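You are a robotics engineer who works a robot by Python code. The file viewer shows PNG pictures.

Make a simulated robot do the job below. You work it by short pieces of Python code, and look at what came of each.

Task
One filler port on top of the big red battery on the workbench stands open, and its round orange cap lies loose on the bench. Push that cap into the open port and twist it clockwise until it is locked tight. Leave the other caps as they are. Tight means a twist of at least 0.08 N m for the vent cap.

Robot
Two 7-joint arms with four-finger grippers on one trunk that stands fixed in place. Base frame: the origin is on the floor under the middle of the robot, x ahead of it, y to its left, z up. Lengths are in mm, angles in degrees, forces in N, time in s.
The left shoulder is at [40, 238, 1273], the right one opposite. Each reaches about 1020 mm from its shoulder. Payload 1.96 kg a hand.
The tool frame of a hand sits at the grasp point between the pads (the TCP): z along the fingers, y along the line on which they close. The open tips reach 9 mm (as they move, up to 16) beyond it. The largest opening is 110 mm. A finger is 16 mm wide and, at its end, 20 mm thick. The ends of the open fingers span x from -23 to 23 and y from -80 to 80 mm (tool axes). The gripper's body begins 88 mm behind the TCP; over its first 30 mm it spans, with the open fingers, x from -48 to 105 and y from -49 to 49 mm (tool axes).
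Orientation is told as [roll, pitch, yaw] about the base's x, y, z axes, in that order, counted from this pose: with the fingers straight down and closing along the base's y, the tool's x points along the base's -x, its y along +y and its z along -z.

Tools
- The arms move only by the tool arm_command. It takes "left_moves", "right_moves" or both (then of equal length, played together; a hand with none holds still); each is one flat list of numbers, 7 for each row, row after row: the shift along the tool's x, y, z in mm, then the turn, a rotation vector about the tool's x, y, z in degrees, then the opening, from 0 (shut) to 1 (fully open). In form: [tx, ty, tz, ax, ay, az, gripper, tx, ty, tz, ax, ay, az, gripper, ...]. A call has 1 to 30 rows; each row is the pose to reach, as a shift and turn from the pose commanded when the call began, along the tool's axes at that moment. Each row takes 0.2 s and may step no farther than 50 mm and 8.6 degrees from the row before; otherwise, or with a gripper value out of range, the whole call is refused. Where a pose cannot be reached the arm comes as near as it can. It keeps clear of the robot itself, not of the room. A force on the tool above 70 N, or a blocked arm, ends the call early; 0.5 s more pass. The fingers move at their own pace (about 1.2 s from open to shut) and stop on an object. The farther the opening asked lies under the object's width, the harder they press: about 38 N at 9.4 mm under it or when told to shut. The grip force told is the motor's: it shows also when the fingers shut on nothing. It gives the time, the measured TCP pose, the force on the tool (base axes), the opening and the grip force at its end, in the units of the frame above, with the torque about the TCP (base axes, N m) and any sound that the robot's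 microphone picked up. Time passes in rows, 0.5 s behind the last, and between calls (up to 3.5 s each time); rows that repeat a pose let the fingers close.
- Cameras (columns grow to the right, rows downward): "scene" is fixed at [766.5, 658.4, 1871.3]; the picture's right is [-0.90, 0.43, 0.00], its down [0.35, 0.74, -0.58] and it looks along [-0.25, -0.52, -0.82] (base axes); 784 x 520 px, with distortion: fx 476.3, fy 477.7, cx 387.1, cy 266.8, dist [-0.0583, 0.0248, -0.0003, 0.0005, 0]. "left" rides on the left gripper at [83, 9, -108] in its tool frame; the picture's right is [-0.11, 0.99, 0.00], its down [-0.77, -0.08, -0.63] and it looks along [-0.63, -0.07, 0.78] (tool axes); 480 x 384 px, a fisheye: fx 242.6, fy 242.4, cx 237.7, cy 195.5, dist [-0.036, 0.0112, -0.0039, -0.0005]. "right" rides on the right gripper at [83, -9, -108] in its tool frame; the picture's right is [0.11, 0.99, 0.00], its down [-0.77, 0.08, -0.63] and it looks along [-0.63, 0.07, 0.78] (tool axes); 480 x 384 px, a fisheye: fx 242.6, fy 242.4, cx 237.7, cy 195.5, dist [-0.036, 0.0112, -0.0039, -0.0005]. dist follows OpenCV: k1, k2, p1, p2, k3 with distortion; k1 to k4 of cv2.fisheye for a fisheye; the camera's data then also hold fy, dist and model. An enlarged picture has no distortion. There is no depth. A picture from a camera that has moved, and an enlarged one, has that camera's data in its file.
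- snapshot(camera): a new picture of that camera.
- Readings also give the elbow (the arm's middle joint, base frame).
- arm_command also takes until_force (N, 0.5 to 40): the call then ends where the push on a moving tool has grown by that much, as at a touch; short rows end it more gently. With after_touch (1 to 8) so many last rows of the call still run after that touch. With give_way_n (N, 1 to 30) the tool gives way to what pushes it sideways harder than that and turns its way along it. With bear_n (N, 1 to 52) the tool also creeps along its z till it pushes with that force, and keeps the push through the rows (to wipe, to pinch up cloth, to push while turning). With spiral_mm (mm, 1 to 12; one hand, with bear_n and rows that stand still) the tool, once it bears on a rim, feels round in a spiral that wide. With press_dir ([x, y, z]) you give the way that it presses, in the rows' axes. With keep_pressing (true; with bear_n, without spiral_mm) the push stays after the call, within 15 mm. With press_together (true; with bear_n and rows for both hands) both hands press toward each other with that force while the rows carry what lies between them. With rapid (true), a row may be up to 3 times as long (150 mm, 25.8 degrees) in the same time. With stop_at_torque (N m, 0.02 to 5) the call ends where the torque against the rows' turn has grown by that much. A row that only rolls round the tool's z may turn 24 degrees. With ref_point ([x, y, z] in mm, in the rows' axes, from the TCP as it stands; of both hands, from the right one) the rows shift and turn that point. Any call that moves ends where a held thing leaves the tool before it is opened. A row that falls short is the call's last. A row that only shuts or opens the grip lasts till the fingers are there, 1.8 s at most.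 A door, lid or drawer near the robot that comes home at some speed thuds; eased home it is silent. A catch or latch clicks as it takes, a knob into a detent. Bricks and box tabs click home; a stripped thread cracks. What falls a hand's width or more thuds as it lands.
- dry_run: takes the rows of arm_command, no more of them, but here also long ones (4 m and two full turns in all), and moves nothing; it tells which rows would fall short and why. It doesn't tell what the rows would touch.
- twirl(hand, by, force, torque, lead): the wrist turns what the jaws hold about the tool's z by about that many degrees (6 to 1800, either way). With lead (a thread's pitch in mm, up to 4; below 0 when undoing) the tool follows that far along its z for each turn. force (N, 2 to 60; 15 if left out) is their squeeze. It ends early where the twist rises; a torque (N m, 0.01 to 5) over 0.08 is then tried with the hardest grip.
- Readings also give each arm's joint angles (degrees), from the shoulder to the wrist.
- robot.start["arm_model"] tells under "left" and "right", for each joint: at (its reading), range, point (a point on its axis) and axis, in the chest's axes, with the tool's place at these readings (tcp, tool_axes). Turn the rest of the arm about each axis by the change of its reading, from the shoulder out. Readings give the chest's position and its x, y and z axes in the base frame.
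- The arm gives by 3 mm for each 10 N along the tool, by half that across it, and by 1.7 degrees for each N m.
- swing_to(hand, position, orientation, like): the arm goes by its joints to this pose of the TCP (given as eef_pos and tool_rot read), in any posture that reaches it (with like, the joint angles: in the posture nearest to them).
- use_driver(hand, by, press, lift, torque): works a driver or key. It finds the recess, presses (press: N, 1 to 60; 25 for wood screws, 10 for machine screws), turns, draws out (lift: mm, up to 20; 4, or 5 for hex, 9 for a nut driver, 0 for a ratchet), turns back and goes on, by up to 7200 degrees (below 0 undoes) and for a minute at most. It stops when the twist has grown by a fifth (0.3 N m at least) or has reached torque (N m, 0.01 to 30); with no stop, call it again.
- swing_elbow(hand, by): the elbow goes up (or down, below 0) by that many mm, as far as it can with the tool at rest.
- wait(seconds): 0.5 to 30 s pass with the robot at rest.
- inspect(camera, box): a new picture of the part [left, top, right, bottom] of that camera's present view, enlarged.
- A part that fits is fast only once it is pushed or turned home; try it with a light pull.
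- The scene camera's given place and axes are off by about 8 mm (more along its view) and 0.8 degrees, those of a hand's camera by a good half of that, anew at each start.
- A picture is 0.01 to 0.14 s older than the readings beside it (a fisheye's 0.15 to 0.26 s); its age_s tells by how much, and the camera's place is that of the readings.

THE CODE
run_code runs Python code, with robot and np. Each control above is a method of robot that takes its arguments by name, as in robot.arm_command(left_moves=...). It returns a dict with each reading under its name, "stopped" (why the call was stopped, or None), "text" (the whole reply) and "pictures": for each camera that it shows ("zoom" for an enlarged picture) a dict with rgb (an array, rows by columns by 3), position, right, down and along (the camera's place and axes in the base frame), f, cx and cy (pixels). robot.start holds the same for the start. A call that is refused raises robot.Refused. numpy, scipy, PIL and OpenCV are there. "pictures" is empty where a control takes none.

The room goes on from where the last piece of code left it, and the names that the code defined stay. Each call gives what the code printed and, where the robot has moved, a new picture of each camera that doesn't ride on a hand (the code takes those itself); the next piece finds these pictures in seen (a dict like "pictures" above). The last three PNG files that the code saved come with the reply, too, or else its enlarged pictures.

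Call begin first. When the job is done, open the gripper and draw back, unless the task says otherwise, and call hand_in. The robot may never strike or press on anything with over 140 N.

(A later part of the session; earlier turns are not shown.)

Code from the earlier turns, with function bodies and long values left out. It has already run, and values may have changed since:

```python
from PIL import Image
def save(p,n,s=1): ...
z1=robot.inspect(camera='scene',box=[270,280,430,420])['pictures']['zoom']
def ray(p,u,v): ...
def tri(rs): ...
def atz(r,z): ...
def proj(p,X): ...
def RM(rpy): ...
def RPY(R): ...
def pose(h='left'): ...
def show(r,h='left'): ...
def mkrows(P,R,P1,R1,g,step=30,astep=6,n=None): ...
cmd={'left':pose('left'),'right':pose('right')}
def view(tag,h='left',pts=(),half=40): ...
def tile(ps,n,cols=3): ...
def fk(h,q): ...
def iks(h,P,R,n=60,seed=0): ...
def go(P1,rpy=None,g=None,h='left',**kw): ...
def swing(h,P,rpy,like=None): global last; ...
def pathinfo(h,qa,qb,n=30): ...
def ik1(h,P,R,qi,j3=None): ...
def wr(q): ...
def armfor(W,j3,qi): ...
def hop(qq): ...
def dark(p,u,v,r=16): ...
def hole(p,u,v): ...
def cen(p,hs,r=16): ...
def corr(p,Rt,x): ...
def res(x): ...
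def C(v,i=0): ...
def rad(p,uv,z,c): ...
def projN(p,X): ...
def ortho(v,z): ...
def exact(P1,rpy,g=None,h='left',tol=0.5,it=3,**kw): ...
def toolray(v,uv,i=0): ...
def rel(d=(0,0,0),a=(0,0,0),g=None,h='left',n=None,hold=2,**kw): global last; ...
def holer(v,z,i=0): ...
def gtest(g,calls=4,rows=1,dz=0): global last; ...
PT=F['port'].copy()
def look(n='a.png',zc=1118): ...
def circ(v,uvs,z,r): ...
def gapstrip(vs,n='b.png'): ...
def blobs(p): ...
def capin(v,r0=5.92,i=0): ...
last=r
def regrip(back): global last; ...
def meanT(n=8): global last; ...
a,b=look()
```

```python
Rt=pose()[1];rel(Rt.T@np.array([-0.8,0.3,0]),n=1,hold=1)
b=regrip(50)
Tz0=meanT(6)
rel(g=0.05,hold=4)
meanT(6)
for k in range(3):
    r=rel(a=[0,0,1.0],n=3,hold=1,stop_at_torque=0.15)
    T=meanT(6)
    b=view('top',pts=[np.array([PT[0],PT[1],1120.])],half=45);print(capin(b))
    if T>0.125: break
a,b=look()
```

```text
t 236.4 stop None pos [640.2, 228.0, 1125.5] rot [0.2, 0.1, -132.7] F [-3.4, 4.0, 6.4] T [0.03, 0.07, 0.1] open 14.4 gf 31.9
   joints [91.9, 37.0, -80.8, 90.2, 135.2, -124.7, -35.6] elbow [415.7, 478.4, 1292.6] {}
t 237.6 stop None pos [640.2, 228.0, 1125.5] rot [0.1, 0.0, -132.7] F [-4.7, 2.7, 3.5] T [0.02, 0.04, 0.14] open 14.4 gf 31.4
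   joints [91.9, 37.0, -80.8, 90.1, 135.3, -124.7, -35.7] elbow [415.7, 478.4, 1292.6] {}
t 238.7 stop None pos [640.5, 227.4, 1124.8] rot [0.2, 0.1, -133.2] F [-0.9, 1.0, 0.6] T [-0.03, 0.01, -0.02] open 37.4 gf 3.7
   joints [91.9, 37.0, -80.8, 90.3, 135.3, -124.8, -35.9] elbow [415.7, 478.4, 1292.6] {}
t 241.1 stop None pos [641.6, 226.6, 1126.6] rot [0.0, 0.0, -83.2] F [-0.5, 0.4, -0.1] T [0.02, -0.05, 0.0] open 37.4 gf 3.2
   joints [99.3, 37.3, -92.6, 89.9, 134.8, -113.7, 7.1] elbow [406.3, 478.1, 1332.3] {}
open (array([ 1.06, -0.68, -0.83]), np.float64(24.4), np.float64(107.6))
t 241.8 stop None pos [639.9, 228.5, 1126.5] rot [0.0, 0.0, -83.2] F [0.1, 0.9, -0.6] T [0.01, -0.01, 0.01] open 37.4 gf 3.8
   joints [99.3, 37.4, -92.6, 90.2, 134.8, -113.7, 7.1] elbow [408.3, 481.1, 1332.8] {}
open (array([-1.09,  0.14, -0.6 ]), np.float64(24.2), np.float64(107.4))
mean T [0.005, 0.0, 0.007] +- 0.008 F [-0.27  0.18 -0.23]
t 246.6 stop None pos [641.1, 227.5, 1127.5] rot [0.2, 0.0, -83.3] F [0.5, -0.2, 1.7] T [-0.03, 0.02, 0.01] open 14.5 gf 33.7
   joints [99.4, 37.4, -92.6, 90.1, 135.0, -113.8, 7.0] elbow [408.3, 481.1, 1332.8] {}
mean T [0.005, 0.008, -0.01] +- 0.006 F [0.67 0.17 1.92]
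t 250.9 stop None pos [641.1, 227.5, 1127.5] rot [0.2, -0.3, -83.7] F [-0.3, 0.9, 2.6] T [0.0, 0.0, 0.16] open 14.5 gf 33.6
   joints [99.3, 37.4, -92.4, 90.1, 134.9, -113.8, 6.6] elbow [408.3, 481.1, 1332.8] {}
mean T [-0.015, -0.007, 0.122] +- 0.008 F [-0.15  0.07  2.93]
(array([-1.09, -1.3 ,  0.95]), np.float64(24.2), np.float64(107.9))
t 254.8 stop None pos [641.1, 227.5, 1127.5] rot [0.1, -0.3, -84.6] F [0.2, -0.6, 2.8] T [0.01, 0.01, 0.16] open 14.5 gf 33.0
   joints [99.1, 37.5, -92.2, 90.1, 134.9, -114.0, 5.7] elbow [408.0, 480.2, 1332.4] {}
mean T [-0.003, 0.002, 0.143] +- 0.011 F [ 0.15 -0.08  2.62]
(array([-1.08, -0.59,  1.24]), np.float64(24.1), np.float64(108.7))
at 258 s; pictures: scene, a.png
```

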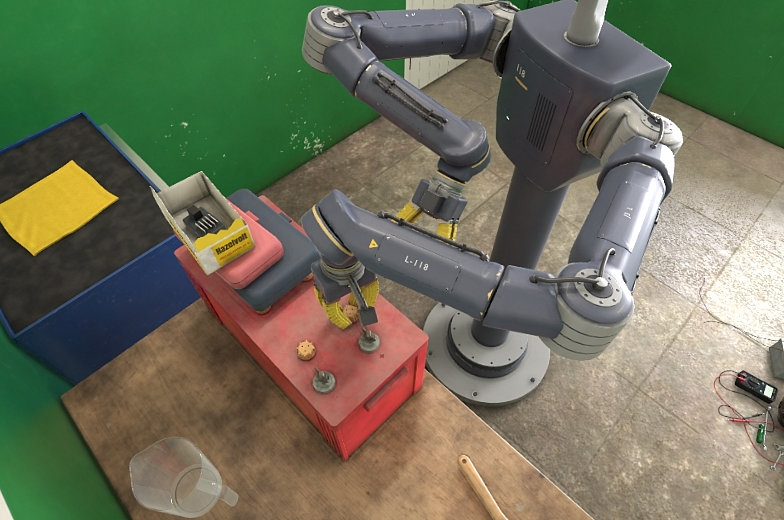

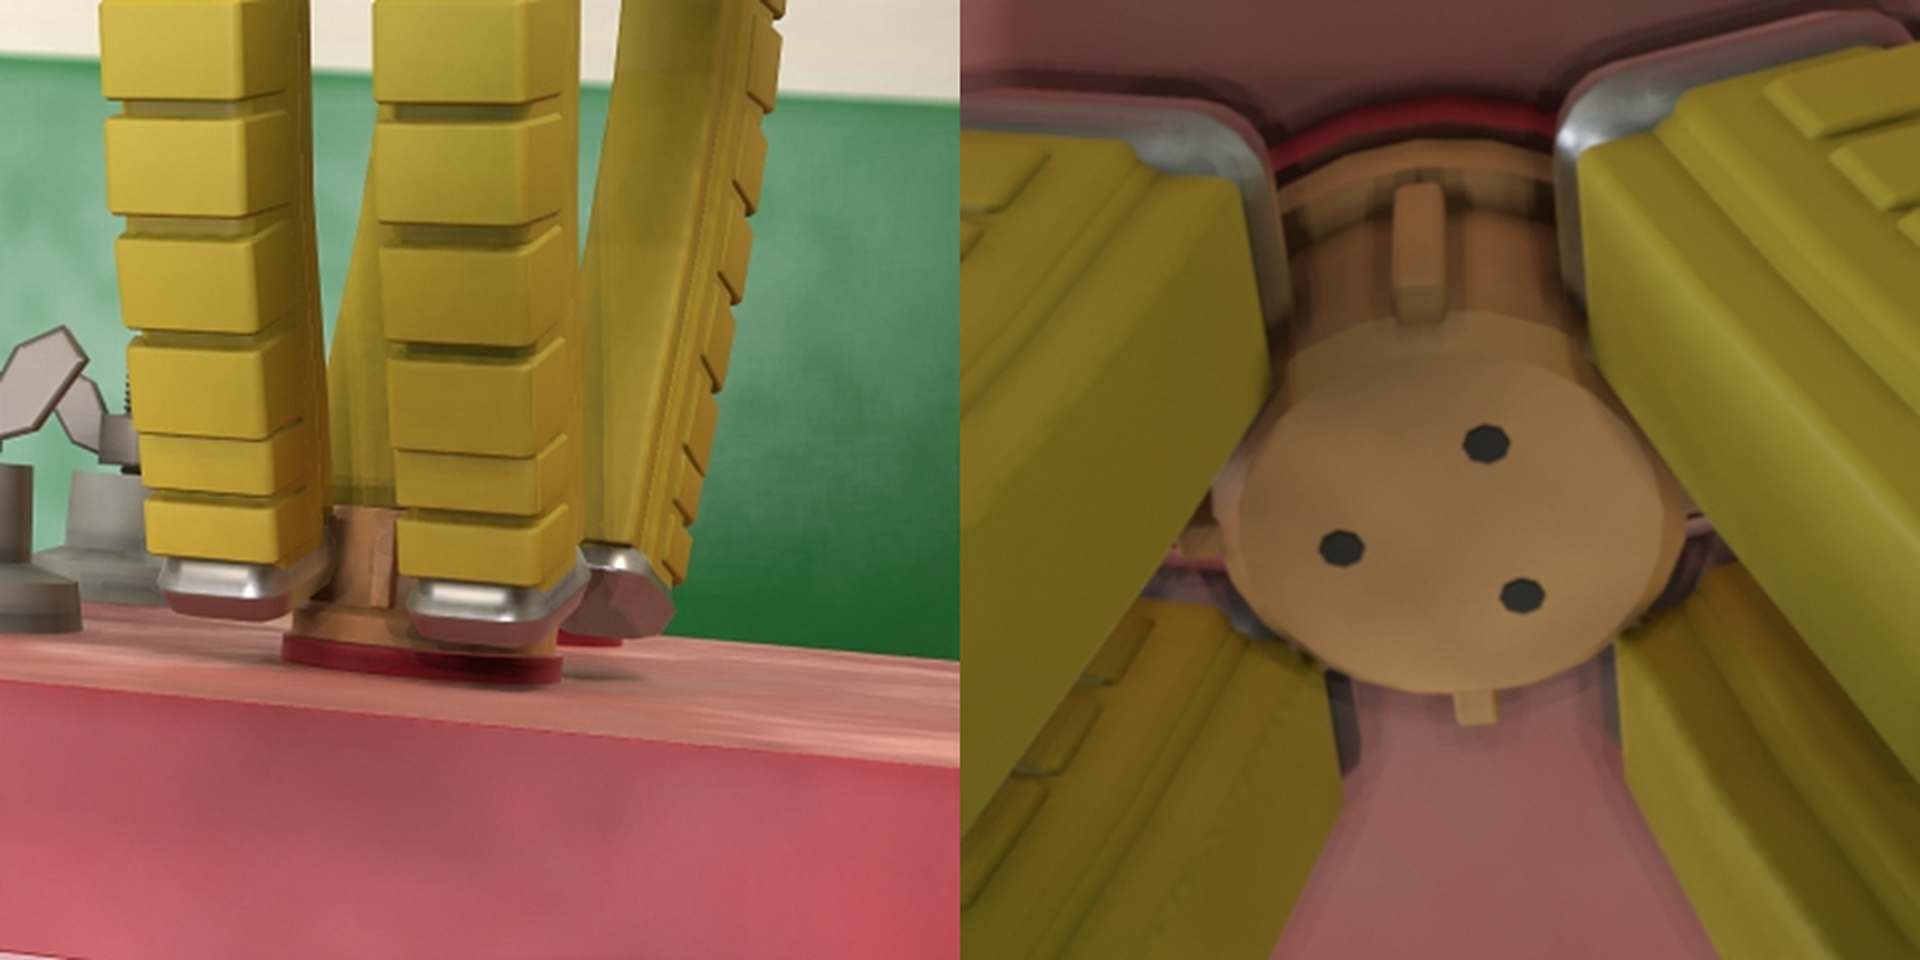

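```python
rel([0,0,-1.5],g=0.33,n=1,hold=4)
b=view('top',pts=[np.array([PT[0],PT[1],1120.])],half=45);print(capin(b))
rel([0,0,-60],n=6,hold=1)
fin=view('fin',h='right',pts=[np.array([PT[0],PT[1],1122.])],half=40)
rel([0,0,-50],n=3,hold=0,g=1.0)
cmd['left']=pose('left');cmd['right']=pose('right')
go([520,500,1270],[0,0,-50],g=1.0)
go([400,0,1250],[0,-15,25],h='right')
z3=robot.inspect(camera='scene',box=[270,280,430,420])['pictures']['zoom']
Image.fromarray(fin['z'][0]['rgb'][::-1,::-1]).resize((960,960),Image.LANCZOS).save('a.png')
tile([z1,z3],'b.png',2)
sc=robot.snapshot(camera='scene')['pictures']['scene']
tile([robot.start['pictures']['scene'],sc],'c.png',2)
```

```text
t 258.9 stop None pos [641.1, 227.5, 1127.4] rot [0.1, -0.2, -85.1] F [0.4, -0.1, -0.6] T [-0.01, 0.04, -0.03] open 37.1 gf 3.7
   joints [99.1, 37.5, -92.1, 90.2, 134.9, -114.0, 5.3] elbow [406.6, 480.6, 1331.7] {}
(array([-1.08, -2.67,  0.5 ]), np.float64(23.7), np.float64(108.8))
t 260.5 stop None pos [639.4, 228.3, 1189.2] rot [0.1, -0.2, -85.1] F [0.2, 0.0, 0.5] T [-0.07, 0.0, 0.04] open 37.1 gf 3.5
   joints [105.4, 36.6, -93.3, 87.7, 142.2, -118.4, 6.4] elbow [401.3, 475.0, 1369.8] {}
t 261.7 stop None pos [639.9, 228.9, 1239.5] rot [-0.3, -0.1, -85.2] F [-0.2, 0.5, -0.3] T [0.01, -0.04, 0.01] open 109.7 gf 0.0
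   joints [110.8, 35.2, -94.9, 84.0, 149.0, -122.7, 6.8] elbow [398.4, 465.5, 1402.0] {}
t 264.4 stop None pos [518.4, 499.7, 1264.8] rot [0.1, -0.3, -50.1] F [0.4, 1.5, 0.0] T [-0.01, 0.01, 0.01] open 109.7 gf 0.1
   joints [127.0, 65.7, -107.4, 94.3, 155.1, -133.0, 27.5] elbow [215.3, 629.4, 1391.1] {}
   !! ["left joints allow a turn about the tool's z of: [210.0, -160.0]"]
t 266.3 stop None pos [398.8, 0.3, 1251.3] rot [0.2, -15.5, 25.3] F [-0.4, 0.9, -0.5] T [0.01, -0.03, -0.02] open 109.7 gf 0.0
   joints [116.2, 20.5, -82.5, 126.7, -108.5, 104.1, -129.7] elbow [420.2, -363.7, 1464.3] {}
   !! ["right joints allow a turn about the tool's z of: [330.0, -40.0]"]
at 266 s; pictures: scene, a.png, b.png, c.png
```

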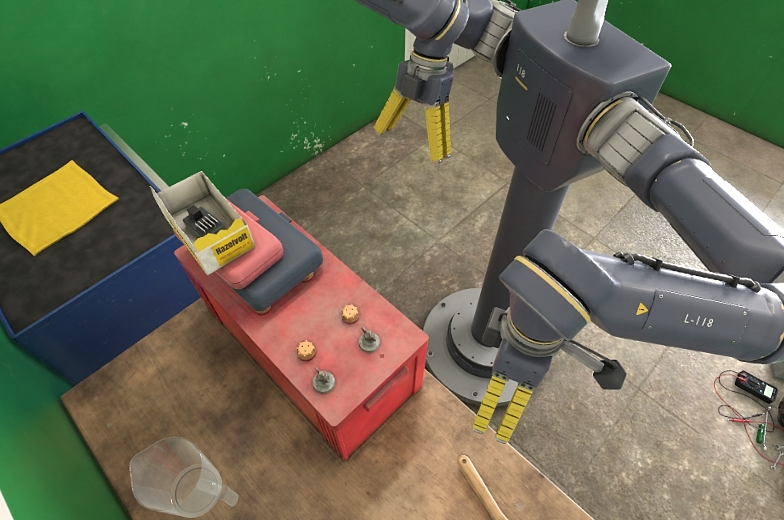

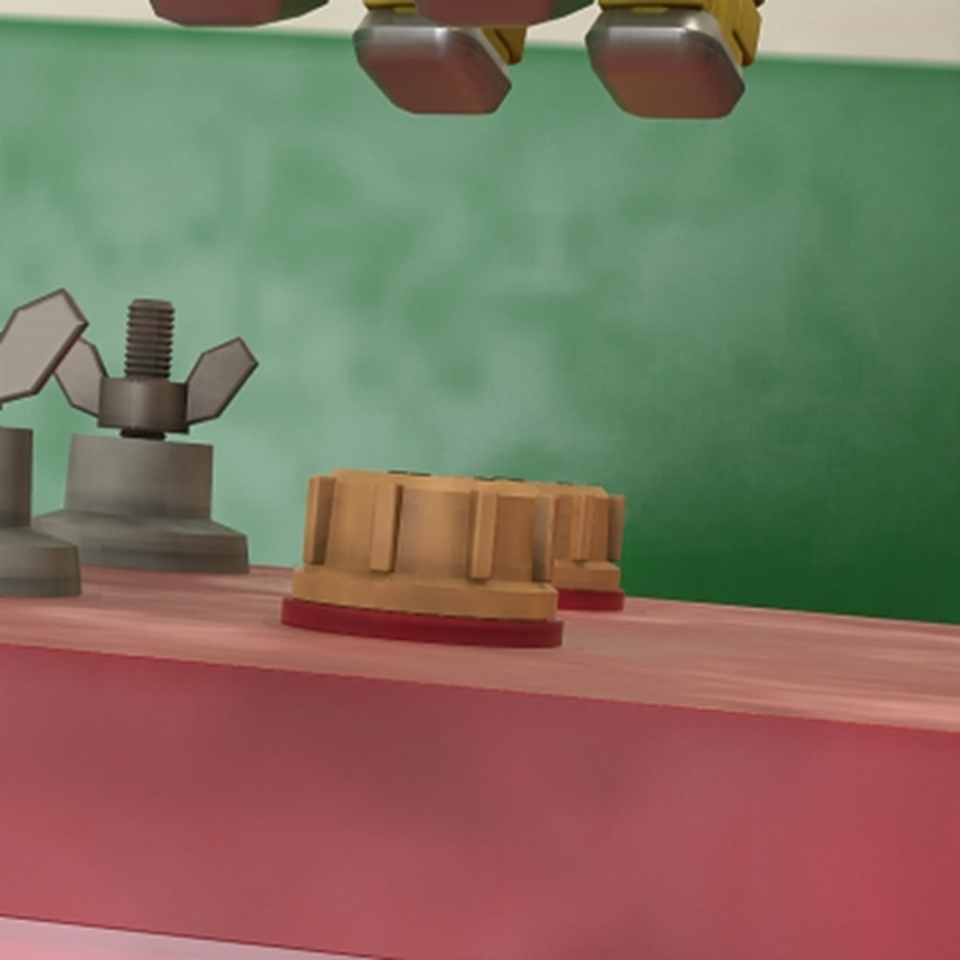

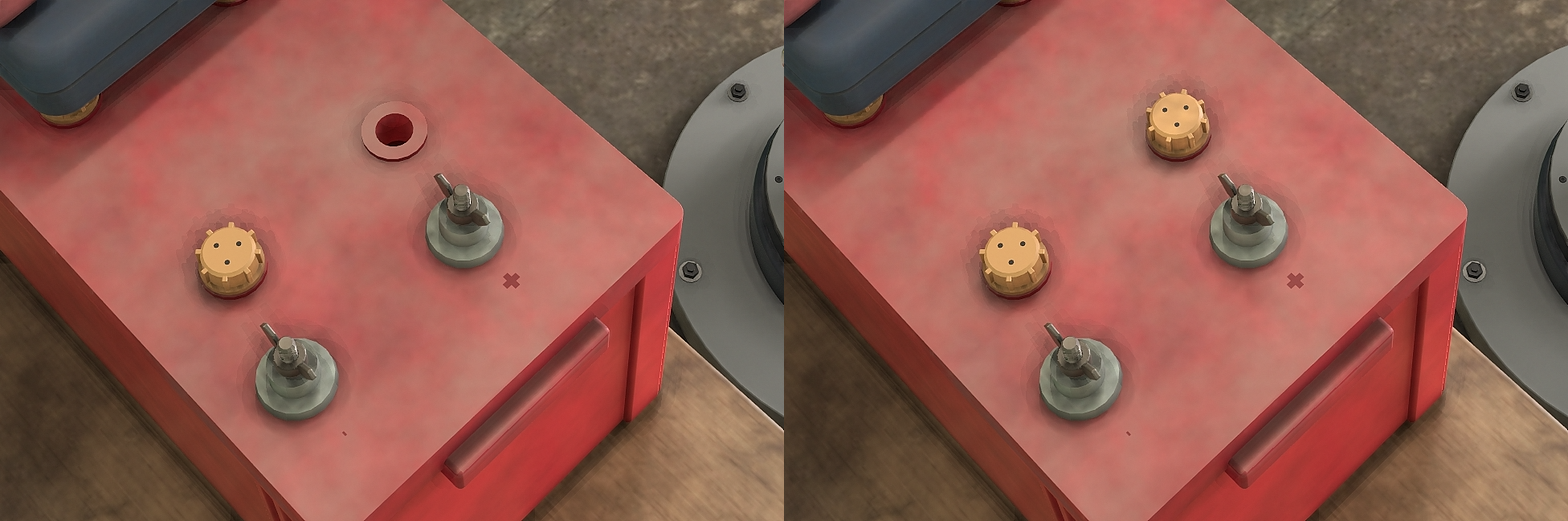

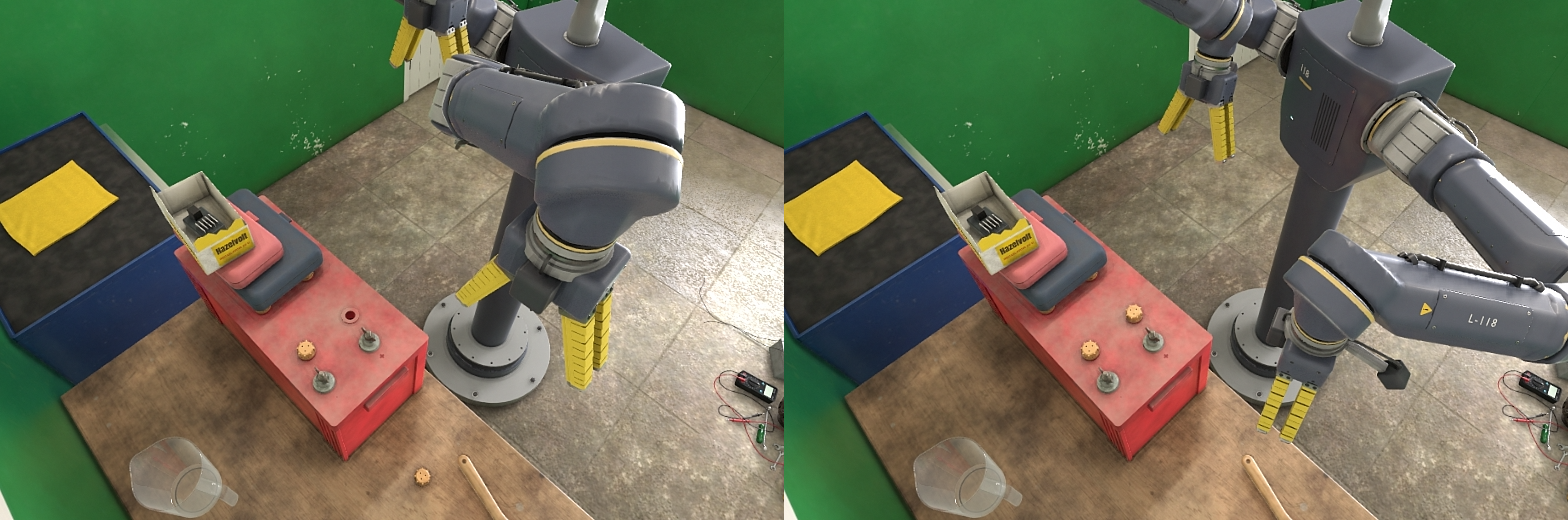

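Request:
hand_in()

```text
Handed in.
```

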